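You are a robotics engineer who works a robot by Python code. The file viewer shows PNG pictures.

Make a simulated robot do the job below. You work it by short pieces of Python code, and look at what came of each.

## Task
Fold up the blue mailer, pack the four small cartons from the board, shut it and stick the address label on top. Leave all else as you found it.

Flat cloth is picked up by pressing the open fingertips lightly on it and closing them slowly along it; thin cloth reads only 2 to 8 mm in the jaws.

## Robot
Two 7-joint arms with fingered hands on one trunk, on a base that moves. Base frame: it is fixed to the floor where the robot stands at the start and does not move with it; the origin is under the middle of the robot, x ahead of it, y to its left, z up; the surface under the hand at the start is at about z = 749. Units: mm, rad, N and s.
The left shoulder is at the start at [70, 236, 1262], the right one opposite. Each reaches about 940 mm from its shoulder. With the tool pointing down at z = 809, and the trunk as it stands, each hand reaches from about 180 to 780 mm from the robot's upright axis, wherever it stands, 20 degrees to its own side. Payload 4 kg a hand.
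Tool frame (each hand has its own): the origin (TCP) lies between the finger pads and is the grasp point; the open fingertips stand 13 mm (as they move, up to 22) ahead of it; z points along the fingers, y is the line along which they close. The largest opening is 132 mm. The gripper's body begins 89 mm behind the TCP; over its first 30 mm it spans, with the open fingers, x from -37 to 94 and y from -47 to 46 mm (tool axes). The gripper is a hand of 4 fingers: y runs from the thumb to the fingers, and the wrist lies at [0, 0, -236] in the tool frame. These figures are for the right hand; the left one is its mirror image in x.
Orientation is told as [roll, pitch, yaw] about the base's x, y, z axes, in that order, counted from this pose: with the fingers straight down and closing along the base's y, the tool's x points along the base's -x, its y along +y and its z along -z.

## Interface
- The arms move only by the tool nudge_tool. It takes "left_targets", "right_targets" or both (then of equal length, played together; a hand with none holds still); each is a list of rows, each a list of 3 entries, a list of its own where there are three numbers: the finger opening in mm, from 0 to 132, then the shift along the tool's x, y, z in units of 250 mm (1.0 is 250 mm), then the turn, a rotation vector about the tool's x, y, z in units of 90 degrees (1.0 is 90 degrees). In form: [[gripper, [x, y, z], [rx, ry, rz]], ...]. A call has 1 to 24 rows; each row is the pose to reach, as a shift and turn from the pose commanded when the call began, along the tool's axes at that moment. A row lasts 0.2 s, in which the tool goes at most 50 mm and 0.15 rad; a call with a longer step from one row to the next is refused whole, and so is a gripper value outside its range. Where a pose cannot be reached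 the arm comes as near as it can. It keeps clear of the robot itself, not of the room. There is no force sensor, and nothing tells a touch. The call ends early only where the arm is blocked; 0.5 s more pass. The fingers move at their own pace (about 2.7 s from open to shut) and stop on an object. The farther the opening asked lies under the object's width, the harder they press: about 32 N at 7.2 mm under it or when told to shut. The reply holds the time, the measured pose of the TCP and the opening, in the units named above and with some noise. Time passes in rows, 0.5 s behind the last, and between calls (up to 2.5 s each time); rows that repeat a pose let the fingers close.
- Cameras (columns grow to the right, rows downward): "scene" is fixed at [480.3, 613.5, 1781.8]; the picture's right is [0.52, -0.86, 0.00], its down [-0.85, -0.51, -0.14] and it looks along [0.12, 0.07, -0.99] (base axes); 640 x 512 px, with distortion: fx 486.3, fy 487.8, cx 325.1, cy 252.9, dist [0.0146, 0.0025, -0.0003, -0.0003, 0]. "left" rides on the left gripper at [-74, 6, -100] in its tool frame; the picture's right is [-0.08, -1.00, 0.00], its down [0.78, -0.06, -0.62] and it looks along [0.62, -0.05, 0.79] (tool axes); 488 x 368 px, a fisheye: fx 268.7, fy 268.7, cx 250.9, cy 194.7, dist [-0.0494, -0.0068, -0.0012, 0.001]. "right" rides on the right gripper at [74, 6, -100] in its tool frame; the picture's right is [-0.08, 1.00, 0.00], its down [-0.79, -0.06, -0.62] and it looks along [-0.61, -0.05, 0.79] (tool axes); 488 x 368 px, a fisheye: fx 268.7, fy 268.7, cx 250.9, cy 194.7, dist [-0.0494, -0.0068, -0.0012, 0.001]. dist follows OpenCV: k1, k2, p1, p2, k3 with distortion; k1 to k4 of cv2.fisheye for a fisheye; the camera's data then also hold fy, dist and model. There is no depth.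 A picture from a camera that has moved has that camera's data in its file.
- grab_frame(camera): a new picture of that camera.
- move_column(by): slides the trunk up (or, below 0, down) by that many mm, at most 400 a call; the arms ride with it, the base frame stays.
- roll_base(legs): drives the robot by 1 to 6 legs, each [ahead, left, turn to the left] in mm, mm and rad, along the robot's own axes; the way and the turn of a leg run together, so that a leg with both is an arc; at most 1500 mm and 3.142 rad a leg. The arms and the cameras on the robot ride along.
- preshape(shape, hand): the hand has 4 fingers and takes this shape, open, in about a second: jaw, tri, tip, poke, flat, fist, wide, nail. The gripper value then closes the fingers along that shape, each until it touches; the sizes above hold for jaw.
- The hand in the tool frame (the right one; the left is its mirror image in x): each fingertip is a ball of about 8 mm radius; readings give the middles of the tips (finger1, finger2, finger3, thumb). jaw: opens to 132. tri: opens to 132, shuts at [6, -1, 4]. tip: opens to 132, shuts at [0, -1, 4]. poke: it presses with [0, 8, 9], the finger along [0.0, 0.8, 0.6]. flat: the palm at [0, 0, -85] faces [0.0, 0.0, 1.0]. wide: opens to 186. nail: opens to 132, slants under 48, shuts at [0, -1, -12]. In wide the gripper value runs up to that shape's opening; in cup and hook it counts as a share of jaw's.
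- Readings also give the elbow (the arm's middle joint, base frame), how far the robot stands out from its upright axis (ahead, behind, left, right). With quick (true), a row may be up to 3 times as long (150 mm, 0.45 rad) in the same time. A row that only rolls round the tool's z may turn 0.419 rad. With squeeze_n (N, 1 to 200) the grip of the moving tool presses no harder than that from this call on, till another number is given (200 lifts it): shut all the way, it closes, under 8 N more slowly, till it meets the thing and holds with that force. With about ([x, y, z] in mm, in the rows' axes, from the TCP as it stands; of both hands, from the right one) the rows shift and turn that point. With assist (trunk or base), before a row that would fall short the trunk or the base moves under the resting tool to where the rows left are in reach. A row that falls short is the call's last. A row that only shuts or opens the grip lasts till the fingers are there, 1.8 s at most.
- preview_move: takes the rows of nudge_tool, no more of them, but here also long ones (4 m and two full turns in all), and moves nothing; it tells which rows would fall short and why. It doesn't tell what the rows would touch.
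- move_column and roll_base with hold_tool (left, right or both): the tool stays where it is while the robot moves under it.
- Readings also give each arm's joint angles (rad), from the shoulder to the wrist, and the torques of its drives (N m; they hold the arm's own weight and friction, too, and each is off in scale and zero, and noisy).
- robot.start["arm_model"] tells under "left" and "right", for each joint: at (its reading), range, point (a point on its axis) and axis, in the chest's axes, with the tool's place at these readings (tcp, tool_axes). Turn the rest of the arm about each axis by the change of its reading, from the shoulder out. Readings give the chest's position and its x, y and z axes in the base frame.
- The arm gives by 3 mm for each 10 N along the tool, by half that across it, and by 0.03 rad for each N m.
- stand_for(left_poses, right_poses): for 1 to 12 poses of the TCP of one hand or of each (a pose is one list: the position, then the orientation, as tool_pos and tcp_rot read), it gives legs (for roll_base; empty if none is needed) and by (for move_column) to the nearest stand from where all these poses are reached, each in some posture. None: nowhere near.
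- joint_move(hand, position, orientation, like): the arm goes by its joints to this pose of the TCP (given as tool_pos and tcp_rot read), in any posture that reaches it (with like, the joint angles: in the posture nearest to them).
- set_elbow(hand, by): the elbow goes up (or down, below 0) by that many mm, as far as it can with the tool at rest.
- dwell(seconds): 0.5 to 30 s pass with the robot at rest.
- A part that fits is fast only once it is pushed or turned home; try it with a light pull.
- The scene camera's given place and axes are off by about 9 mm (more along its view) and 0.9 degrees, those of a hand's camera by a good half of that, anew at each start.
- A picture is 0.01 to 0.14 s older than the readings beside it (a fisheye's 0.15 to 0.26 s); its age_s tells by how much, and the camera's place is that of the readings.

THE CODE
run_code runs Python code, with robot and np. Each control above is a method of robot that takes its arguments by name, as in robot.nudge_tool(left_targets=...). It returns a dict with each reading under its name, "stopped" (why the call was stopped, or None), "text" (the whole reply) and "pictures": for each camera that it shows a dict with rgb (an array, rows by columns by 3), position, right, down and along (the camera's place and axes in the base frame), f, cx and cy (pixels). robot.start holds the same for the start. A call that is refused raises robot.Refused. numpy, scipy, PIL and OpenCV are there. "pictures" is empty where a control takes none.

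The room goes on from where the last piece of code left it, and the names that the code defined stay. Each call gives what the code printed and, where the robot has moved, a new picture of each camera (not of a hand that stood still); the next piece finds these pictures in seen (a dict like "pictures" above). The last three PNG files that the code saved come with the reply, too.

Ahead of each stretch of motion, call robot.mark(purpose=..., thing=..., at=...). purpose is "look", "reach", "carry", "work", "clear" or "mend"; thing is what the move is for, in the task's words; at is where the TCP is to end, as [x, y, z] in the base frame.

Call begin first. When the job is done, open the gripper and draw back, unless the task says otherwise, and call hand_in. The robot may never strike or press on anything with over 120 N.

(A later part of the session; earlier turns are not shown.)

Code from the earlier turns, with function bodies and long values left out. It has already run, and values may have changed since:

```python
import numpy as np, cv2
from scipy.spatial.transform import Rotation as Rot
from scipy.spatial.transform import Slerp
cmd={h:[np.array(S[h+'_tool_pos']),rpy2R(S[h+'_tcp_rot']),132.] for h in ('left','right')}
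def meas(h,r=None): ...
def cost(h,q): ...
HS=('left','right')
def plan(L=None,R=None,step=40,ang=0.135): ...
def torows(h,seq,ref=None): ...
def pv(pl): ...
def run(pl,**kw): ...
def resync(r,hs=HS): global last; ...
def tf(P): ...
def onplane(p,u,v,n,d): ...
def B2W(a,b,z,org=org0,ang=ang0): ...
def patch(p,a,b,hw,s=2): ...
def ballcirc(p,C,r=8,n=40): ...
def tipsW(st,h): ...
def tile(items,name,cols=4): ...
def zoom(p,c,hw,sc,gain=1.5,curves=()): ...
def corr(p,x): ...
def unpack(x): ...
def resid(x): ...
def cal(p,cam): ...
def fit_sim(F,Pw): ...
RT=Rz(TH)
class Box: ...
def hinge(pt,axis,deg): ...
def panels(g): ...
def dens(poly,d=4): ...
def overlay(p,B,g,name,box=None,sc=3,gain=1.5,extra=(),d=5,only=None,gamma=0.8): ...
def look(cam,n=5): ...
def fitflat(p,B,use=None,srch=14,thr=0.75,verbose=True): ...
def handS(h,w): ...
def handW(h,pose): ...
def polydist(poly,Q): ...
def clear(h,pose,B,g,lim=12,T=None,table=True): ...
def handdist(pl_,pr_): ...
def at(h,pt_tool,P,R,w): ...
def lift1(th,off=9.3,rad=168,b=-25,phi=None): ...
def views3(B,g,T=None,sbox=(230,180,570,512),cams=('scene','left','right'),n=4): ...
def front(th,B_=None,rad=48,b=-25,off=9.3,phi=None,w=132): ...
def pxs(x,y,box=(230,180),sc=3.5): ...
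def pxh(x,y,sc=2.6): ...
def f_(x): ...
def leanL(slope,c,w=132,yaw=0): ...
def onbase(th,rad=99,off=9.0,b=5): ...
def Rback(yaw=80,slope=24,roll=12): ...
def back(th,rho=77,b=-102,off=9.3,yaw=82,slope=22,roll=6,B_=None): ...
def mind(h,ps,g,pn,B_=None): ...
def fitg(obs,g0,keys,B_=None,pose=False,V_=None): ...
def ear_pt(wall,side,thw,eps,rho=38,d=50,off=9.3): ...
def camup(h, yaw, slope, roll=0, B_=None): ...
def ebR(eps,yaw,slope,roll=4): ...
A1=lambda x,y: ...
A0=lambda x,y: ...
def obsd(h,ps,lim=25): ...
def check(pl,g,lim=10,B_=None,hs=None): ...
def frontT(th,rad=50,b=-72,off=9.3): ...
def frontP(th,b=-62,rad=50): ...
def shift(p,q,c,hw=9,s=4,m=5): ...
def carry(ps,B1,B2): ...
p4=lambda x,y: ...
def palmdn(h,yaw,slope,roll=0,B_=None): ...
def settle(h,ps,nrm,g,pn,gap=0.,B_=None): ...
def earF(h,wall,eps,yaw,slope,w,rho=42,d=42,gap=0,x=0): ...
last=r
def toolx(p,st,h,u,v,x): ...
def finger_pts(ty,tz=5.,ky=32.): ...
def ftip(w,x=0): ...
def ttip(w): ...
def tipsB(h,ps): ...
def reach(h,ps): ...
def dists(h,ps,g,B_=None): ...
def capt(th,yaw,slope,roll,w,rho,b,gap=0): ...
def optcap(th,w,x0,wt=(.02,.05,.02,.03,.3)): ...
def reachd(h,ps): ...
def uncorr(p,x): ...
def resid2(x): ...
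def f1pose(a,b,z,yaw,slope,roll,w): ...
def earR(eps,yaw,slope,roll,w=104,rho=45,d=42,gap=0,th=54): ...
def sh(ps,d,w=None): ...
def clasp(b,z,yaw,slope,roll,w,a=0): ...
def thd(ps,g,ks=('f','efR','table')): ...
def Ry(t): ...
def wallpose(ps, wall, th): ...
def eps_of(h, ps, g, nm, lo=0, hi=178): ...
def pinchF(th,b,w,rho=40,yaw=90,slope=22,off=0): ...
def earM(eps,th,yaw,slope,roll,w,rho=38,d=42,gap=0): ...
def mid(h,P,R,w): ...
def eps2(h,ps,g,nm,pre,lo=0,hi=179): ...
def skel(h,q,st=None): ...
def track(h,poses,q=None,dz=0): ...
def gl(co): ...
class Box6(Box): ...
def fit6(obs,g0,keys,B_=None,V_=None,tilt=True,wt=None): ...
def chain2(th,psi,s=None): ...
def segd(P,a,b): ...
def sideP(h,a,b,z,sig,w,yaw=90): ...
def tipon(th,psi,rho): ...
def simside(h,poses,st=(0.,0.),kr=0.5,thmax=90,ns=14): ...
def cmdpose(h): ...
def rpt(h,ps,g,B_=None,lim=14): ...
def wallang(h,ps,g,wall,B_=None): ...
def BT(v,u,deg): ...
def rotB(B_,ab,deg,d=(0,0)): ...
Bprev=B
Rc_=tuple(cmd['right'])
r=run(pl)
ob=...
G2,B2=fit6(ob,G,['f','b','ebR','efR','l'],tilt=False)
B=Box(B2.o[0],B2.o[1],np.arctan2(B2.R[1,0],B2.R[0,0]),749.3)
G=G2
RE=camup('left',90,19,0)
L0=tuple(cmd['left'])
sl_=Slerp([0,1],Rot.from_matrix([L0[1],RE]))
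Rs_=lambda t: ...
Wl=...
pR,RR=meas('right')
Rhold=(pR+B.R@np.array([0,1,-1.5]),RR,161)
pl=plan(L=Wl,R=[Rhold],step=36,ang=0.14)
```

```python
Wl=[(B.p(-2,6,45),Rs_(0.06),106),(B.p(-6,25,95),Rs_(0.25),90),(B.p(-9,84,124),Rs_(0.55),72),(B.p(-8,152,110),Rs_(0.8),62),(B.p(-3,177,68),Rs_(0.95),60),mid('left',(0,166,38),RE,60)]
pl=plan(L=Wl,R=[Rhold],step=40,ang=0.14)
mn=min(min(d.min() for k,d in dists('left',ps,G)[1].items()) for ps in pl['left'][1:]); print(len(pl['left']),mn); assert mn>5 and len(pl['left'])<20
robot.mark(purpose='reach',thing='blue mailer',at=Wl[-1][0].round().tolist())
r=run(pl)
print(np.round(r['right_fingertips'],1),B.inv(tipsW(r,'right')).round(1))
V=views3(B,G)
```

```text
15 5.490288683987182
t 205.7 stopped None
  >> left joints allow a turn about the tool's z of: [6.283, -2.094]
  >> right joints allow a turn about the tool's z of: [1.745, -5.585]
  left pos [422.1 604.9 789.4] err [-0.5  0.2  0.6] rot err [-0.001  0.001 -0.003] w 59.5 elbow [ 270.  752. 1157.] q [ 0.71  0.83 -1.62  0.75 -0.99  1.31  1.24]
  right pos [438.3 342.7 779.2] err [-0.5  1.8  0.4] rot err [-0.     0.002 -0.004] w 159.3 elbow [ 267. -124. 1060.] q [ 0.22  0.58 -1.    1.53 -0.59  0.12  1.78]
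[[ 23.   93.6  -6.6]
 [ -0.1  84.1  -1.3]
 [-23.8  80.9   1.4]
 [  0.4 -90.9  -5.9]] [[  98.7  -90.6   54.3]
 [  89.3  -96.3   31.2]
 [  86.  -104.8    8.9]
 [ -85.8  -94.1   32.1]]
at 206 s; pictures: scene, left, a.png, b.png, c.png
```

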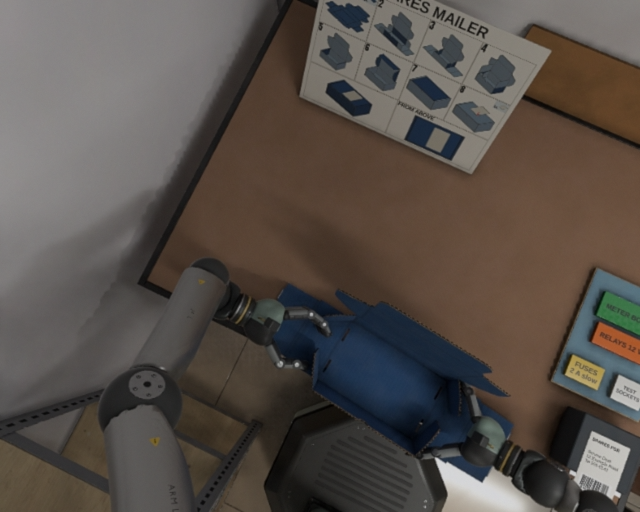

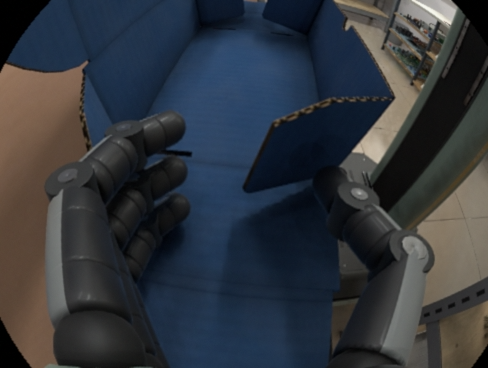

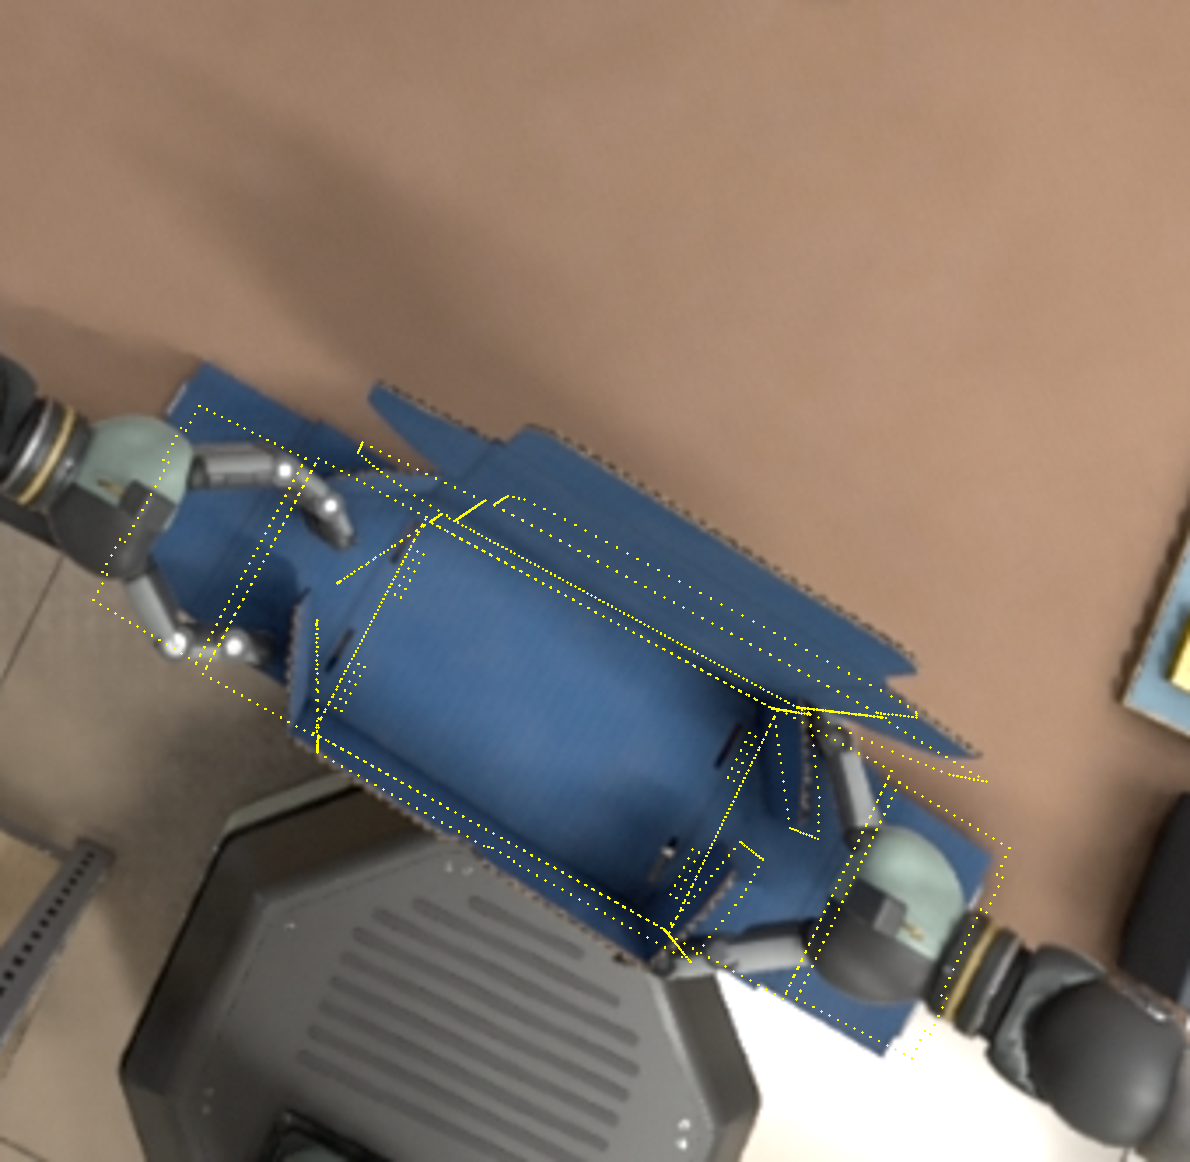

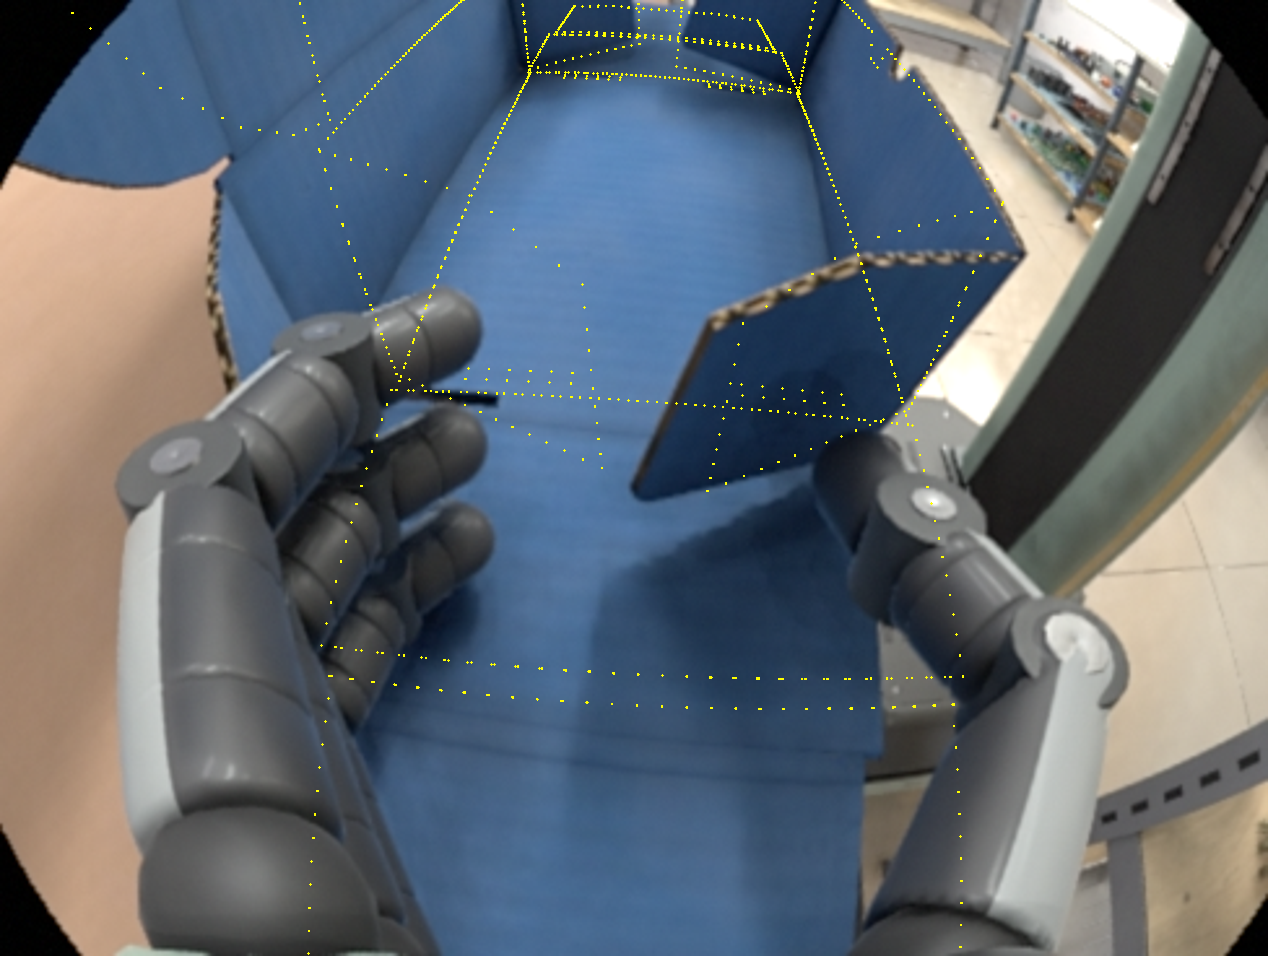

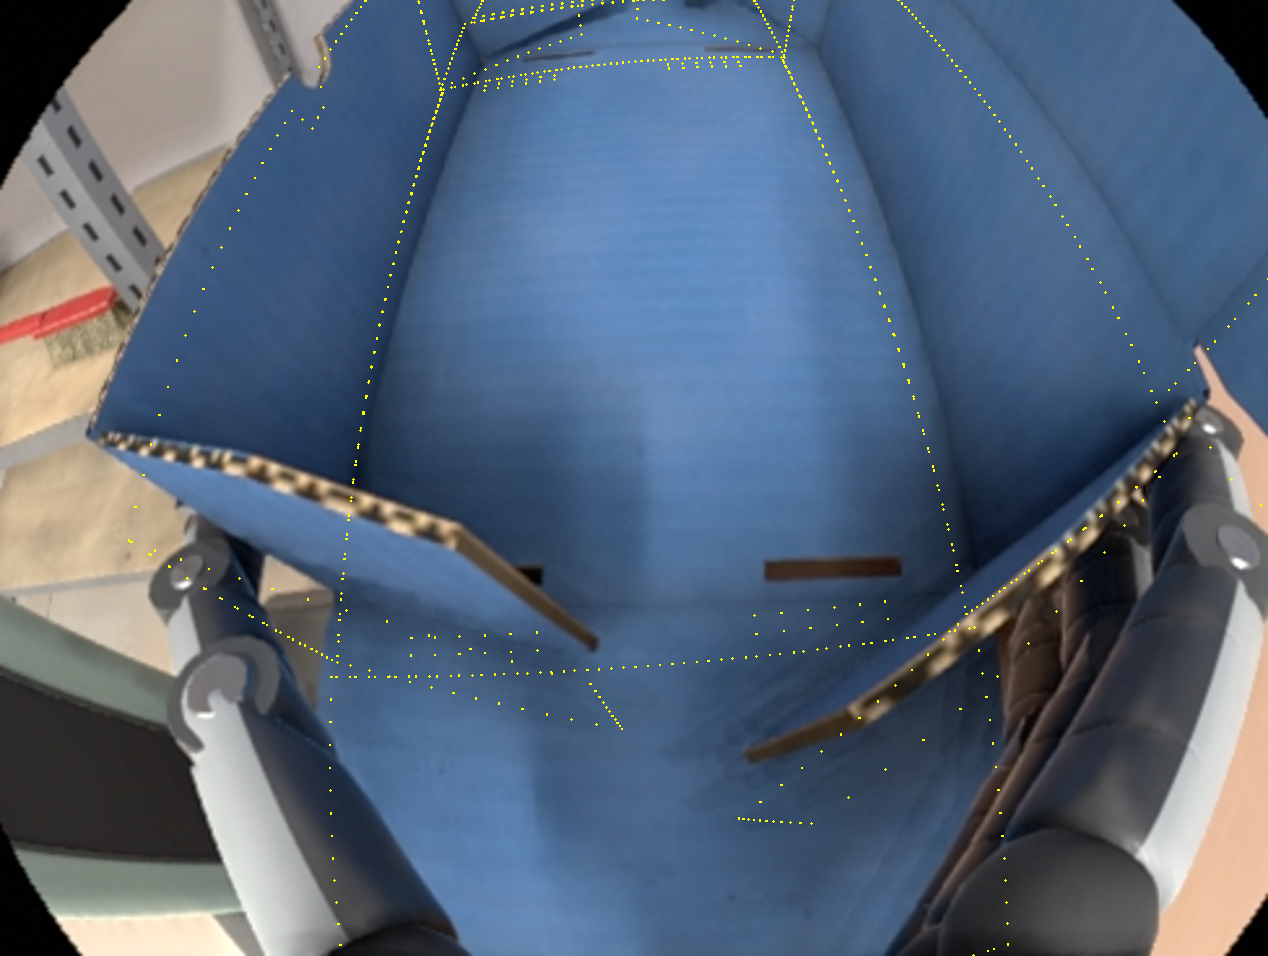

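```python
ob=[('right','slot0R',None,pxh(833,568)),('right','f',7,pxh(92,433)),('right','b',3,pxh(1207,393)),
    ('right','ebR',1,pxh(748,757)),('right','ebR',2,pxh(856,712)),('right','efR',1,pxh(597,645)),('right','efR',2,pxh(455,533)),
    ('scene','iL',2,pxs(207,360)),('scene','iR',2,pxs(993,853)),('scene','iR',11,pxs(884,1057)),('scene','wL',5,pxs(379,384)),
    ('left','efL',1,pxh(636,492)),('left','efL',2,pxh(712,320)),('left','f',2,pxh(1024,254)),('left','b',2,pxh(219,182)),('left','oL',3,pxh(882,755)),
    ('scene','slot1L',None,pxs(341,650)),('scene','slot0R',None,pxs(729,745)),('left','ebL',3,pxh(212,290))]
G2,B2=fit6(ob,{**G,'ebL':20},['f','b','ebR','efR','l','efL','ebL'],tilt=False)
print((RT.T@B2.o).round(1),np.degrees(np.arctan2(*(RT.T@B2.R)[[1,0],0])).round(2))
Bprev=B; B=Box(B2.o[0],B2.o[1],np.arctan2(B2.R[1,0],B2.R[0,0]),749.3); G=G2
print(B.inv(tipsW(last,'right')).round(1),B.inv(tipsW(last,'left')).round(1))
print(eps2('left',tuple(cmd['left']),G,'ebL','f',hi=-30,lo=-31),rpt('left',tuple(cmd['left']),G))
V=views3(B,G)
```

```text
{'b': 79.8, 'f': 77.7, 'efR': 76.1, 'ebR': 56.8, 'efL': 63.0, 'ebL': 33.1, 'l': 3.7} shift [10.1 13.3  0. ] rot [-0.01  0.   -3.83] 
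res [-2.5 -0.1  6.1  3.  -5.8  5.3 -2.5 -1.4  1.6  0.9  2.9 -1.1  1.5  1.7
  1.6 -0.6 -2.4 -0.1 -3.8 -1.2  0.   0.  -2.5  1.3  3.6 -2.4  1.8  1.6
 -1.5  0.7 -0.3  0.2  0.1 -1.1 -1.2 -0.7  0.1  0.2]
[477.2 406.9 749.3] -6.51
[[  95.4  -97.8   54.3]
 [  86.3 -104.1   31.2]
 [  83.6 -112.8    8.9]
 [ -88.5 -113.6   32.1]] [[ 18.6 146.2  59.5]
 [ 18.  153.8  38.5]
 [ 17.2 160.8  16.4]
 [-59.6 150.8  39.5]]
None f3/ebL:3 f3tip/oL:6 f3tip/table:8 thtip/efL:13 f3/sL:13
at 206 s; pictures: a.png, b.png, c.png
```

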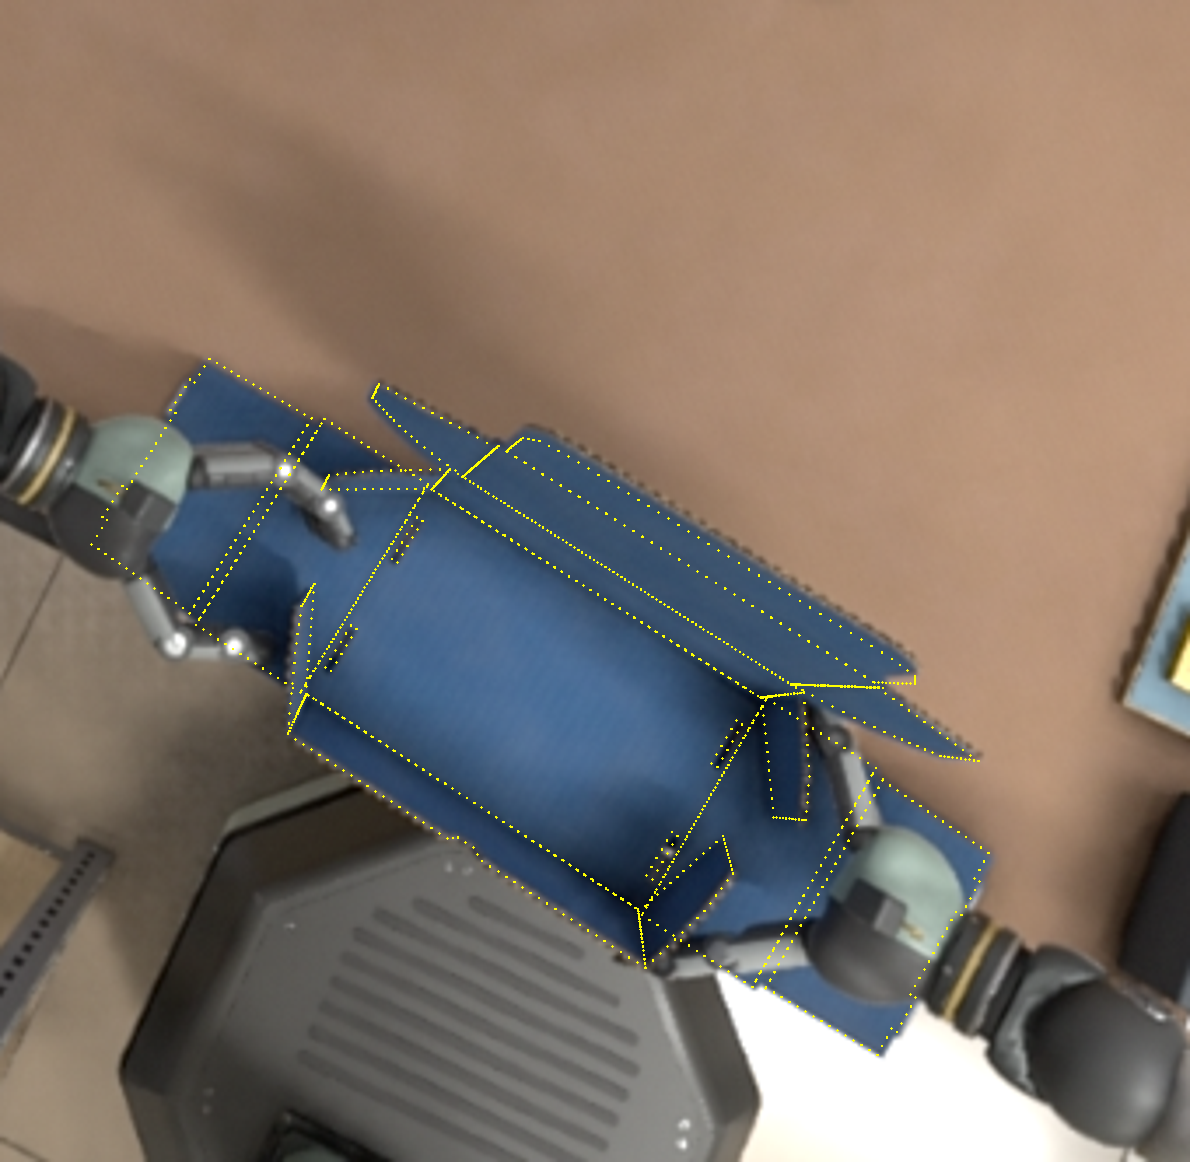

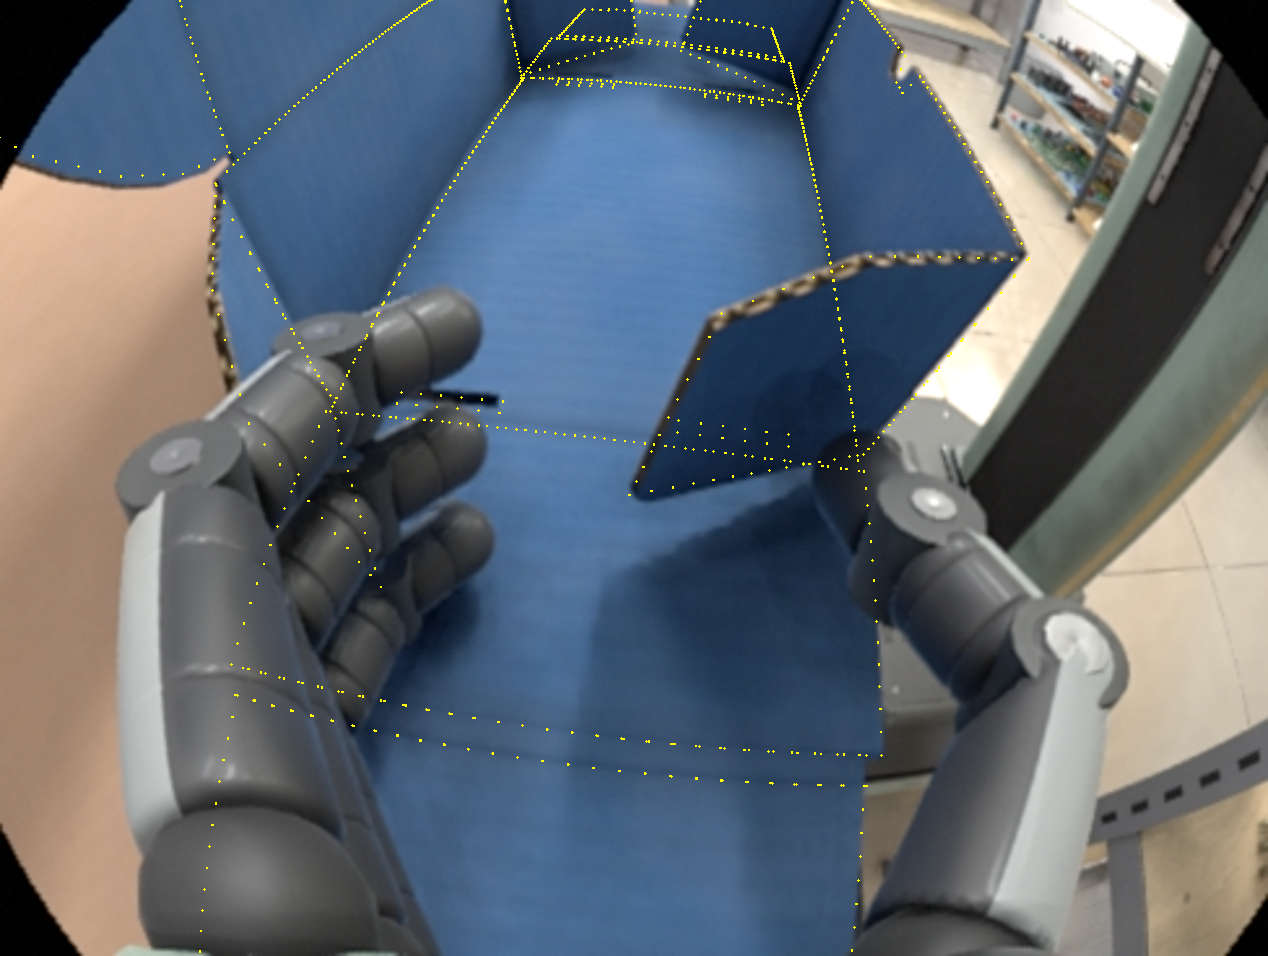

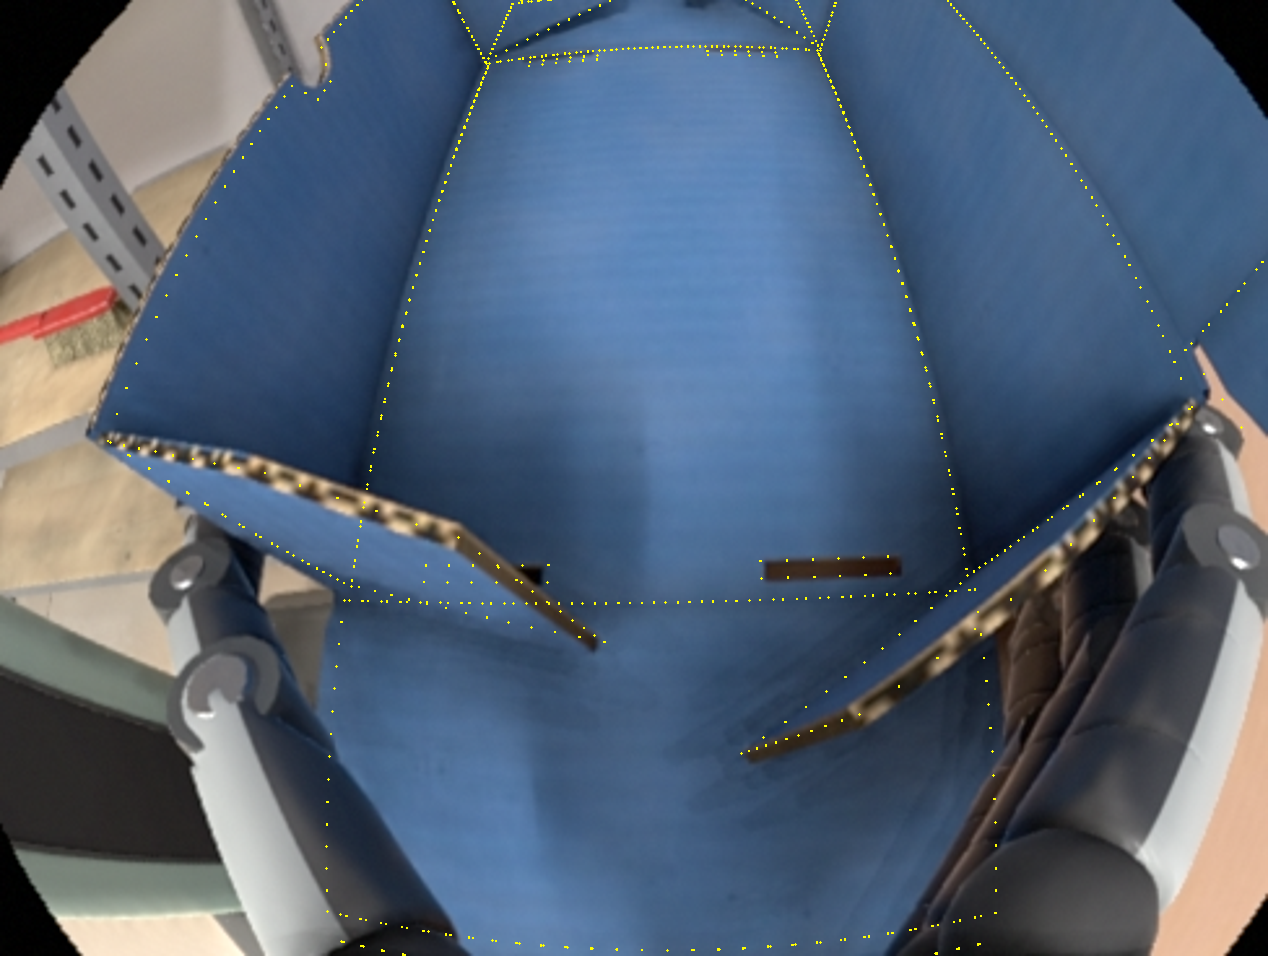

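```python
L0=tuple(cmd['left'])
La=sh(L0,[-1,14,1]); Lb=sh(L0,[3,27,1]); Lc=mid('left',(1,178,39),camup('left',88,19,0),60)
pl=plan(L=[La,Lb,Lc],step=14)
for ps in pl['left']: print(rpt('left',ps,{**G,'ebL':50},lim=20),tipsB('left',ps)['f1tip'])
pv(pl)
robot.mark(purpose='mend',thing='blue mailer',at=Lc[0].round().tolist())
r=run(pl)
V=views3(B,{**G,'ebL':55})
```

```text
f2tip/ebL:-2 f3tip/oL:6 f3tip/table:9 f3/sL:12 f3/iL:14 thtip/efL:19 [19.0, 153.0, 60.0]
f1tip/ebL:2 f3tip/oL:6 f3tip/table:9 f3/sL:10 f3/iL:12 [18.0, 160.0, 61.0]
f3tip/oL:6 f3tip/sL:7 f1tip/ebL:8 f3/iL:9 f3tip/table:9 [22.0, 173.0, 61.0]
f1tip/ebL:5 f3tip/oL:6 f3tip/sL:7 f3/iL:9 f3tip/table:9 [31.0, 172.0, 61.0]
f3tip/oL:6 f3tip/sL:8 f1tip/ebL:8 f3tip/table:9 f3/iL:10 [40.0, 171.0, 61.0]
5 rows; every row is in reach
left fingertips at the last pose, as now bent (base frame): [[483.0, 618.0, 810.0], [483.0, 626.0, 788.0], [483.0, 633.0, 766.0], [405.0, 627.0, 789.0]]
t 207.2 stopped None
  >> left joints allow a turn about the tool's z of: [5.934, -1.745]
  left pos [443.9 629.9 789.4] err [-0.7 -0.7 -0.4] rot err [-0.004  0.003  0.001] w 59.6 elbow [ 299.  728. 1149.] q [ 0.81  0.72 -1.9   0.53 -0.8   1.55  1.37]
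  right pos [438.5 342.4 779.2] err [-0.3  1.5  0.4] rot err [-0.     0.002 -0.004] w 159.2 elbow [ 267. -124. 1060.] q [ 0.22  0.58 -1.    1.53 -0.59  0.12  1.78]
at 207 s; pictures: scene, left, a.png, b.png, c.png
```

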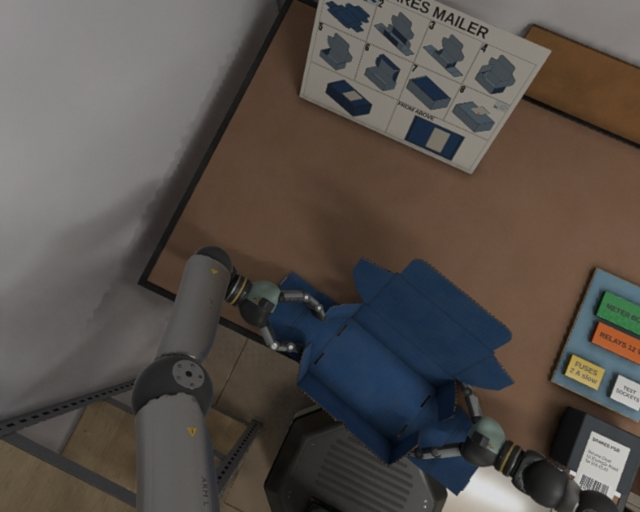

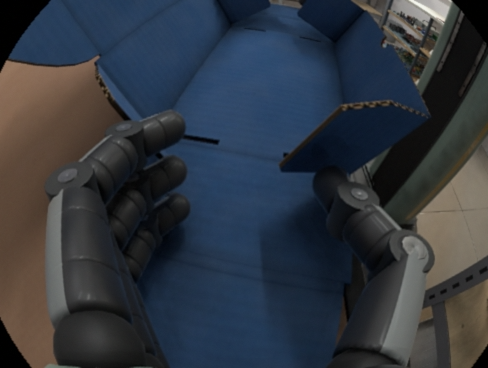

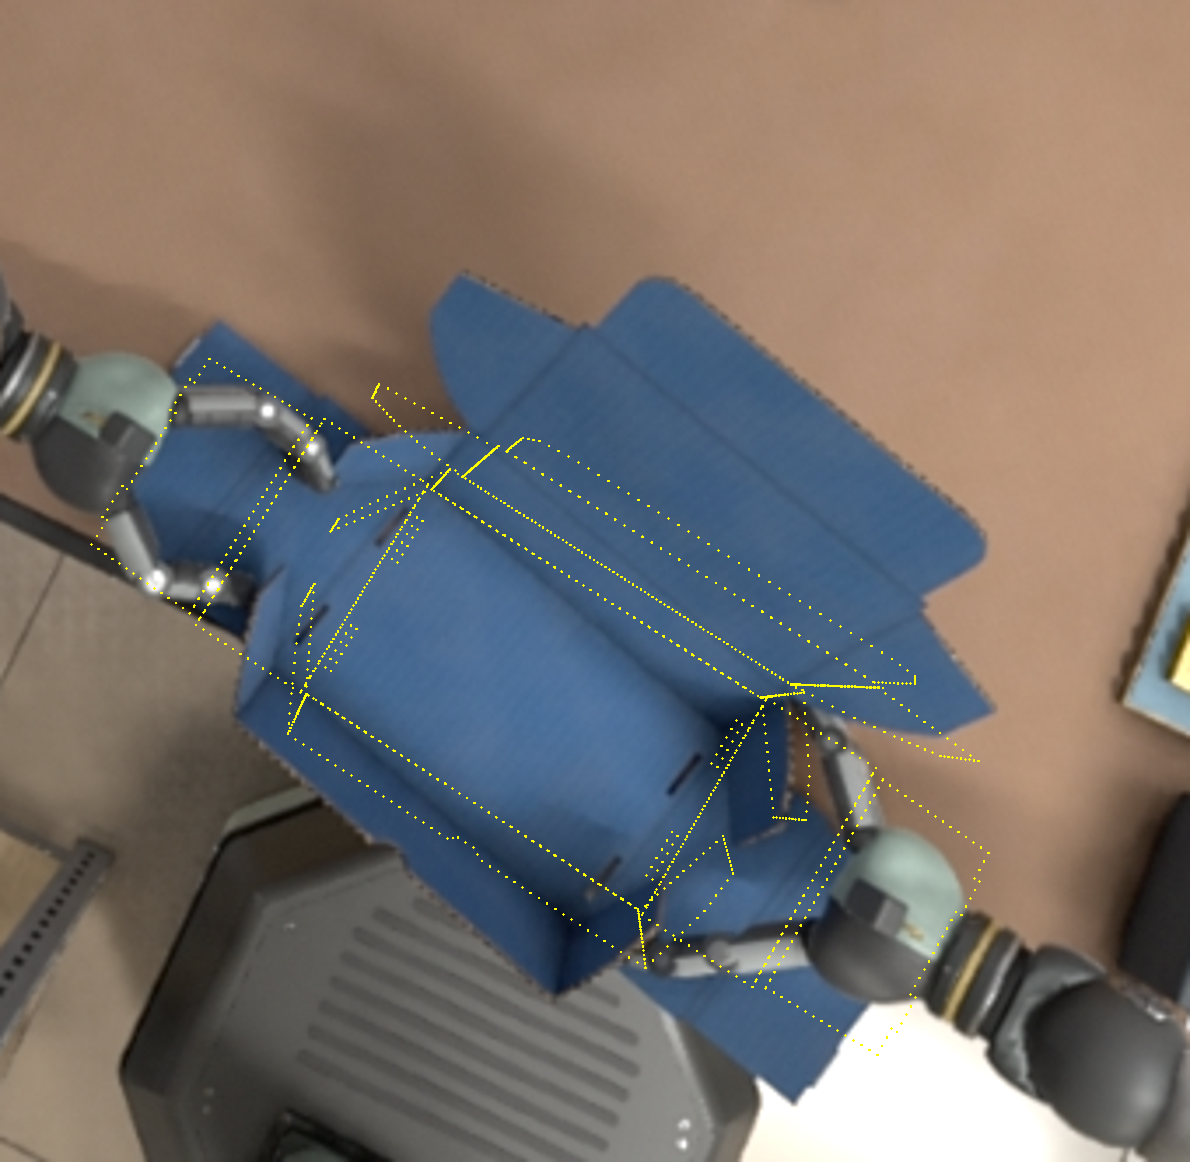

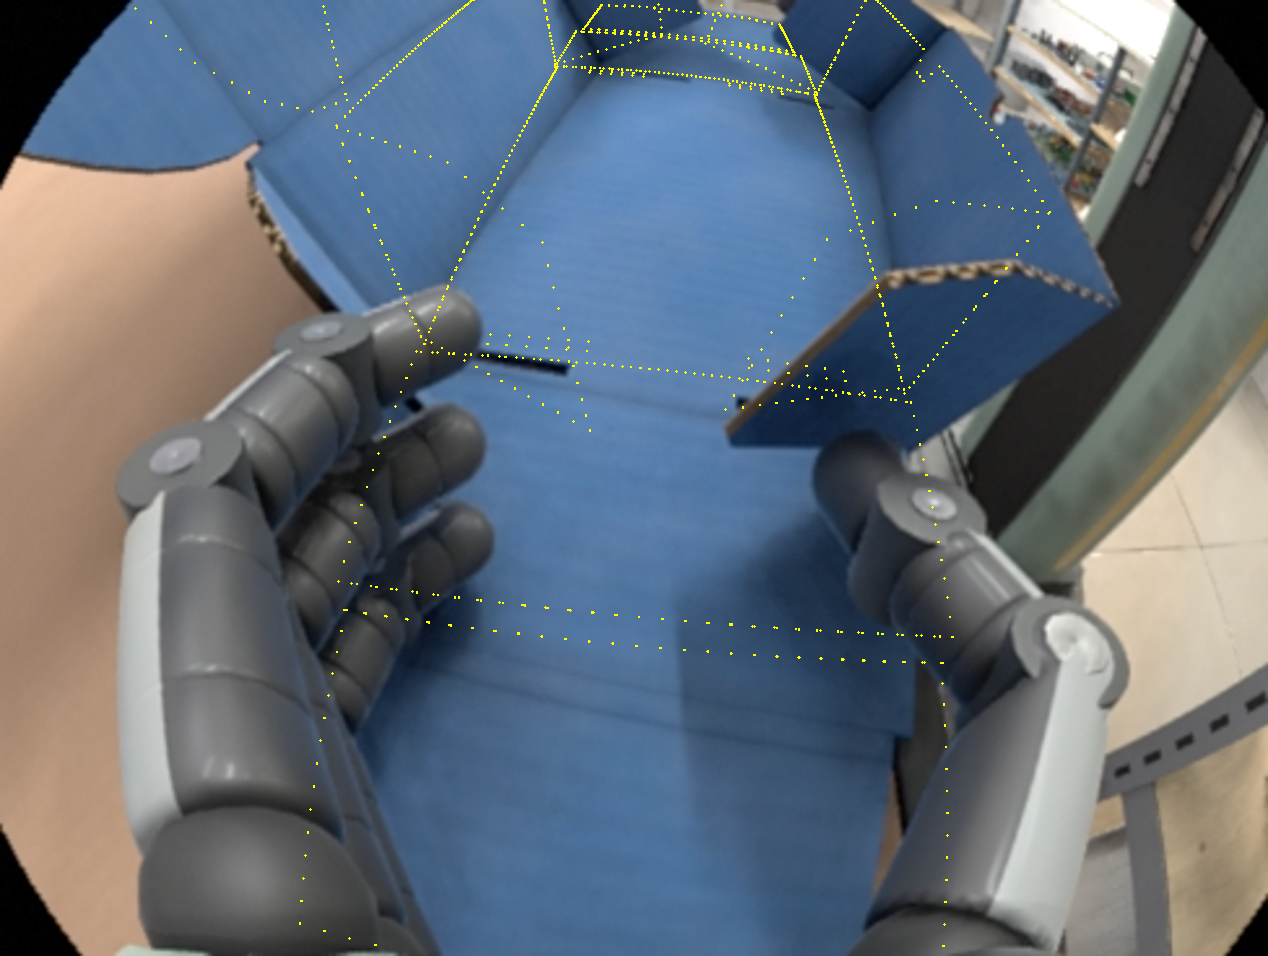

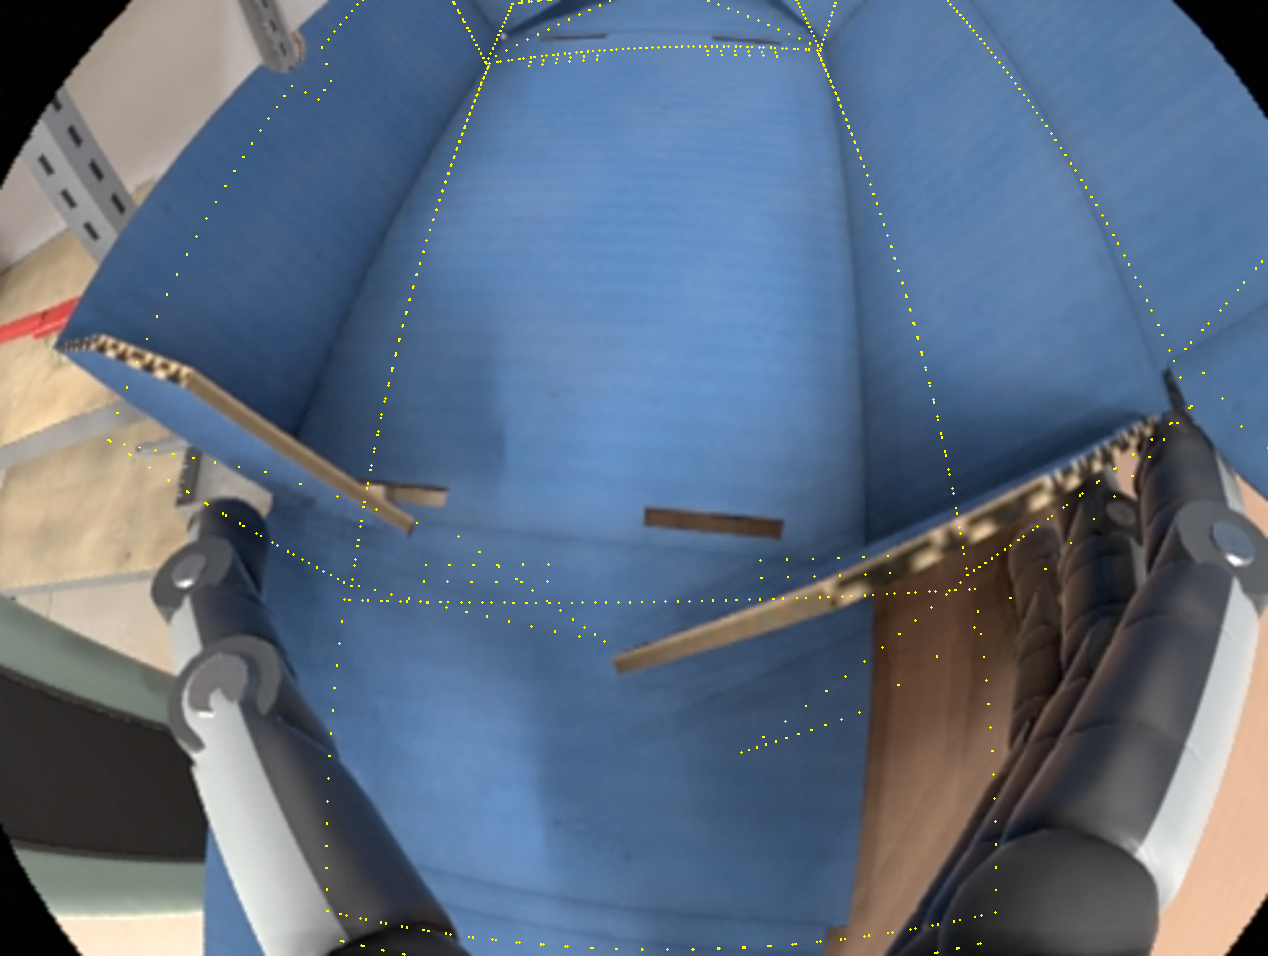

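```python
ob=[('right','slot0R',None,pxh(713,523)),('right','f',7,pxh(57,347)),
    ('right','ebR',1,pxh(617,664)),('right','ebR',2,pxh(838,598)),('right','efR',1,pxh(411,526)),('right','efR',2,pxh(188,374)),
    ('scene','iL',2,pxs(219,319)),('scene','iR',11,pxs(795,1103)),('scene','wL',5,pxs(464,272)),('scene','wR',5,pxs(996,709)),
    ('left','efL',1,pxh(729,436)),('left','efL',2,pxh(884,280)),('left','f',2,pxh(1118,300)),('left','b',2,pxh(250,160)),('left','oL',3,pxh(911,736)),
    ('scene','slot1L',None,pxs(314,624)),('scene','slot0R',None,pxs(685,774)),('scene','slot1R',None,pxs(604,878)),('scene','slot0L',None,pxs(391,526)),('scene','ebL',2,pxs(358,440)),('scene','ebL',1,pxs(333,468)),
    ('scene','f',7,pxs(555,997)),('scene','f',2,pxs(236,714))]
G2,B2=fit6(ob,{**G,'f':64,'b':55,'ebL':45},['f','b','ebR','efR','l','efL','ebL'],tilt=False)
print((RT.T@B2.o).round(1),np.degrees(np.arctan2(*(RT.T@B2.R)[[1,0],0])).round(2))
Bprev=B; B=Box(B2.o[0],B2.o[1],np.arctan2(B2.R[1,0],B2.R[0,0]),749.3); G=G2
print(B.inv(tipsW(last,'right')).round(1),B.inv(tipsW(last,'left')).round(1))
for h in HS: print(h,rpt(h,tuple(cmd[h]),G))
for cam,nm in zip(('scene','left','right'),('a.png','b.png','c.png')): overlay(V[cam],B,G,nm,box=(230,180,570,512) if cam=='scene' else None,sc=3.5 if cam=='scene' else 2.6,gain=1.6)
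```

```text
{'b': 58.1, 'f': 66.1, 'efR': 75.5, 'ebR': 56.1, 'efL': 62.7, 'ebL': 43.1, 'l': 4.5} shift [-11.4  16.1   0. ] rot [ 0.    0.   -7.64] 
res [-3.7 -1.6  3.8 -1.  -4.3 -0.2  0.3  1.1  3.2  0.   1.2  1.8  2.9  1.4
  0.2 -1.1  0.2  0.5  0.4 -0.1 -4.1 -0.1  3.4 -0.6 -1.   3.4 -1.   4.2
 -2.  -1.   1.1  0.3  0.8 -1.3  1.8 -2.5  2.7  0.4 -1.6 -2.7 -4.7  3.7
  1.7  1.6 -0.2  3.3]
[467.7 424.3 749.3] -14.14
[[ 121.3  -99.5   53.6]
 [ 112.1 -105.6   31.5]
 [ 112.7 -114.9    9.9]
 [ -58.9 -139.1   32.1]] [[ 30.  159.9  59.4]
 [ 28.6 167.4  38.4]
 [ 27.  174.2  16.3]
 [-48.2 156.3  39.6]]
left f2tip/ebL:1 f3tip/oL:6 f3tip/table:9 f3/sL:10 thtip/efL:10 f3/iL:12
right f1/b:-7 f1/ebR:-7 f1/l:-2 f1/wR:-2 f3tip/table:4 thtip/efR:10
at 207 s; pictures: a.png, b.png, c.png
```

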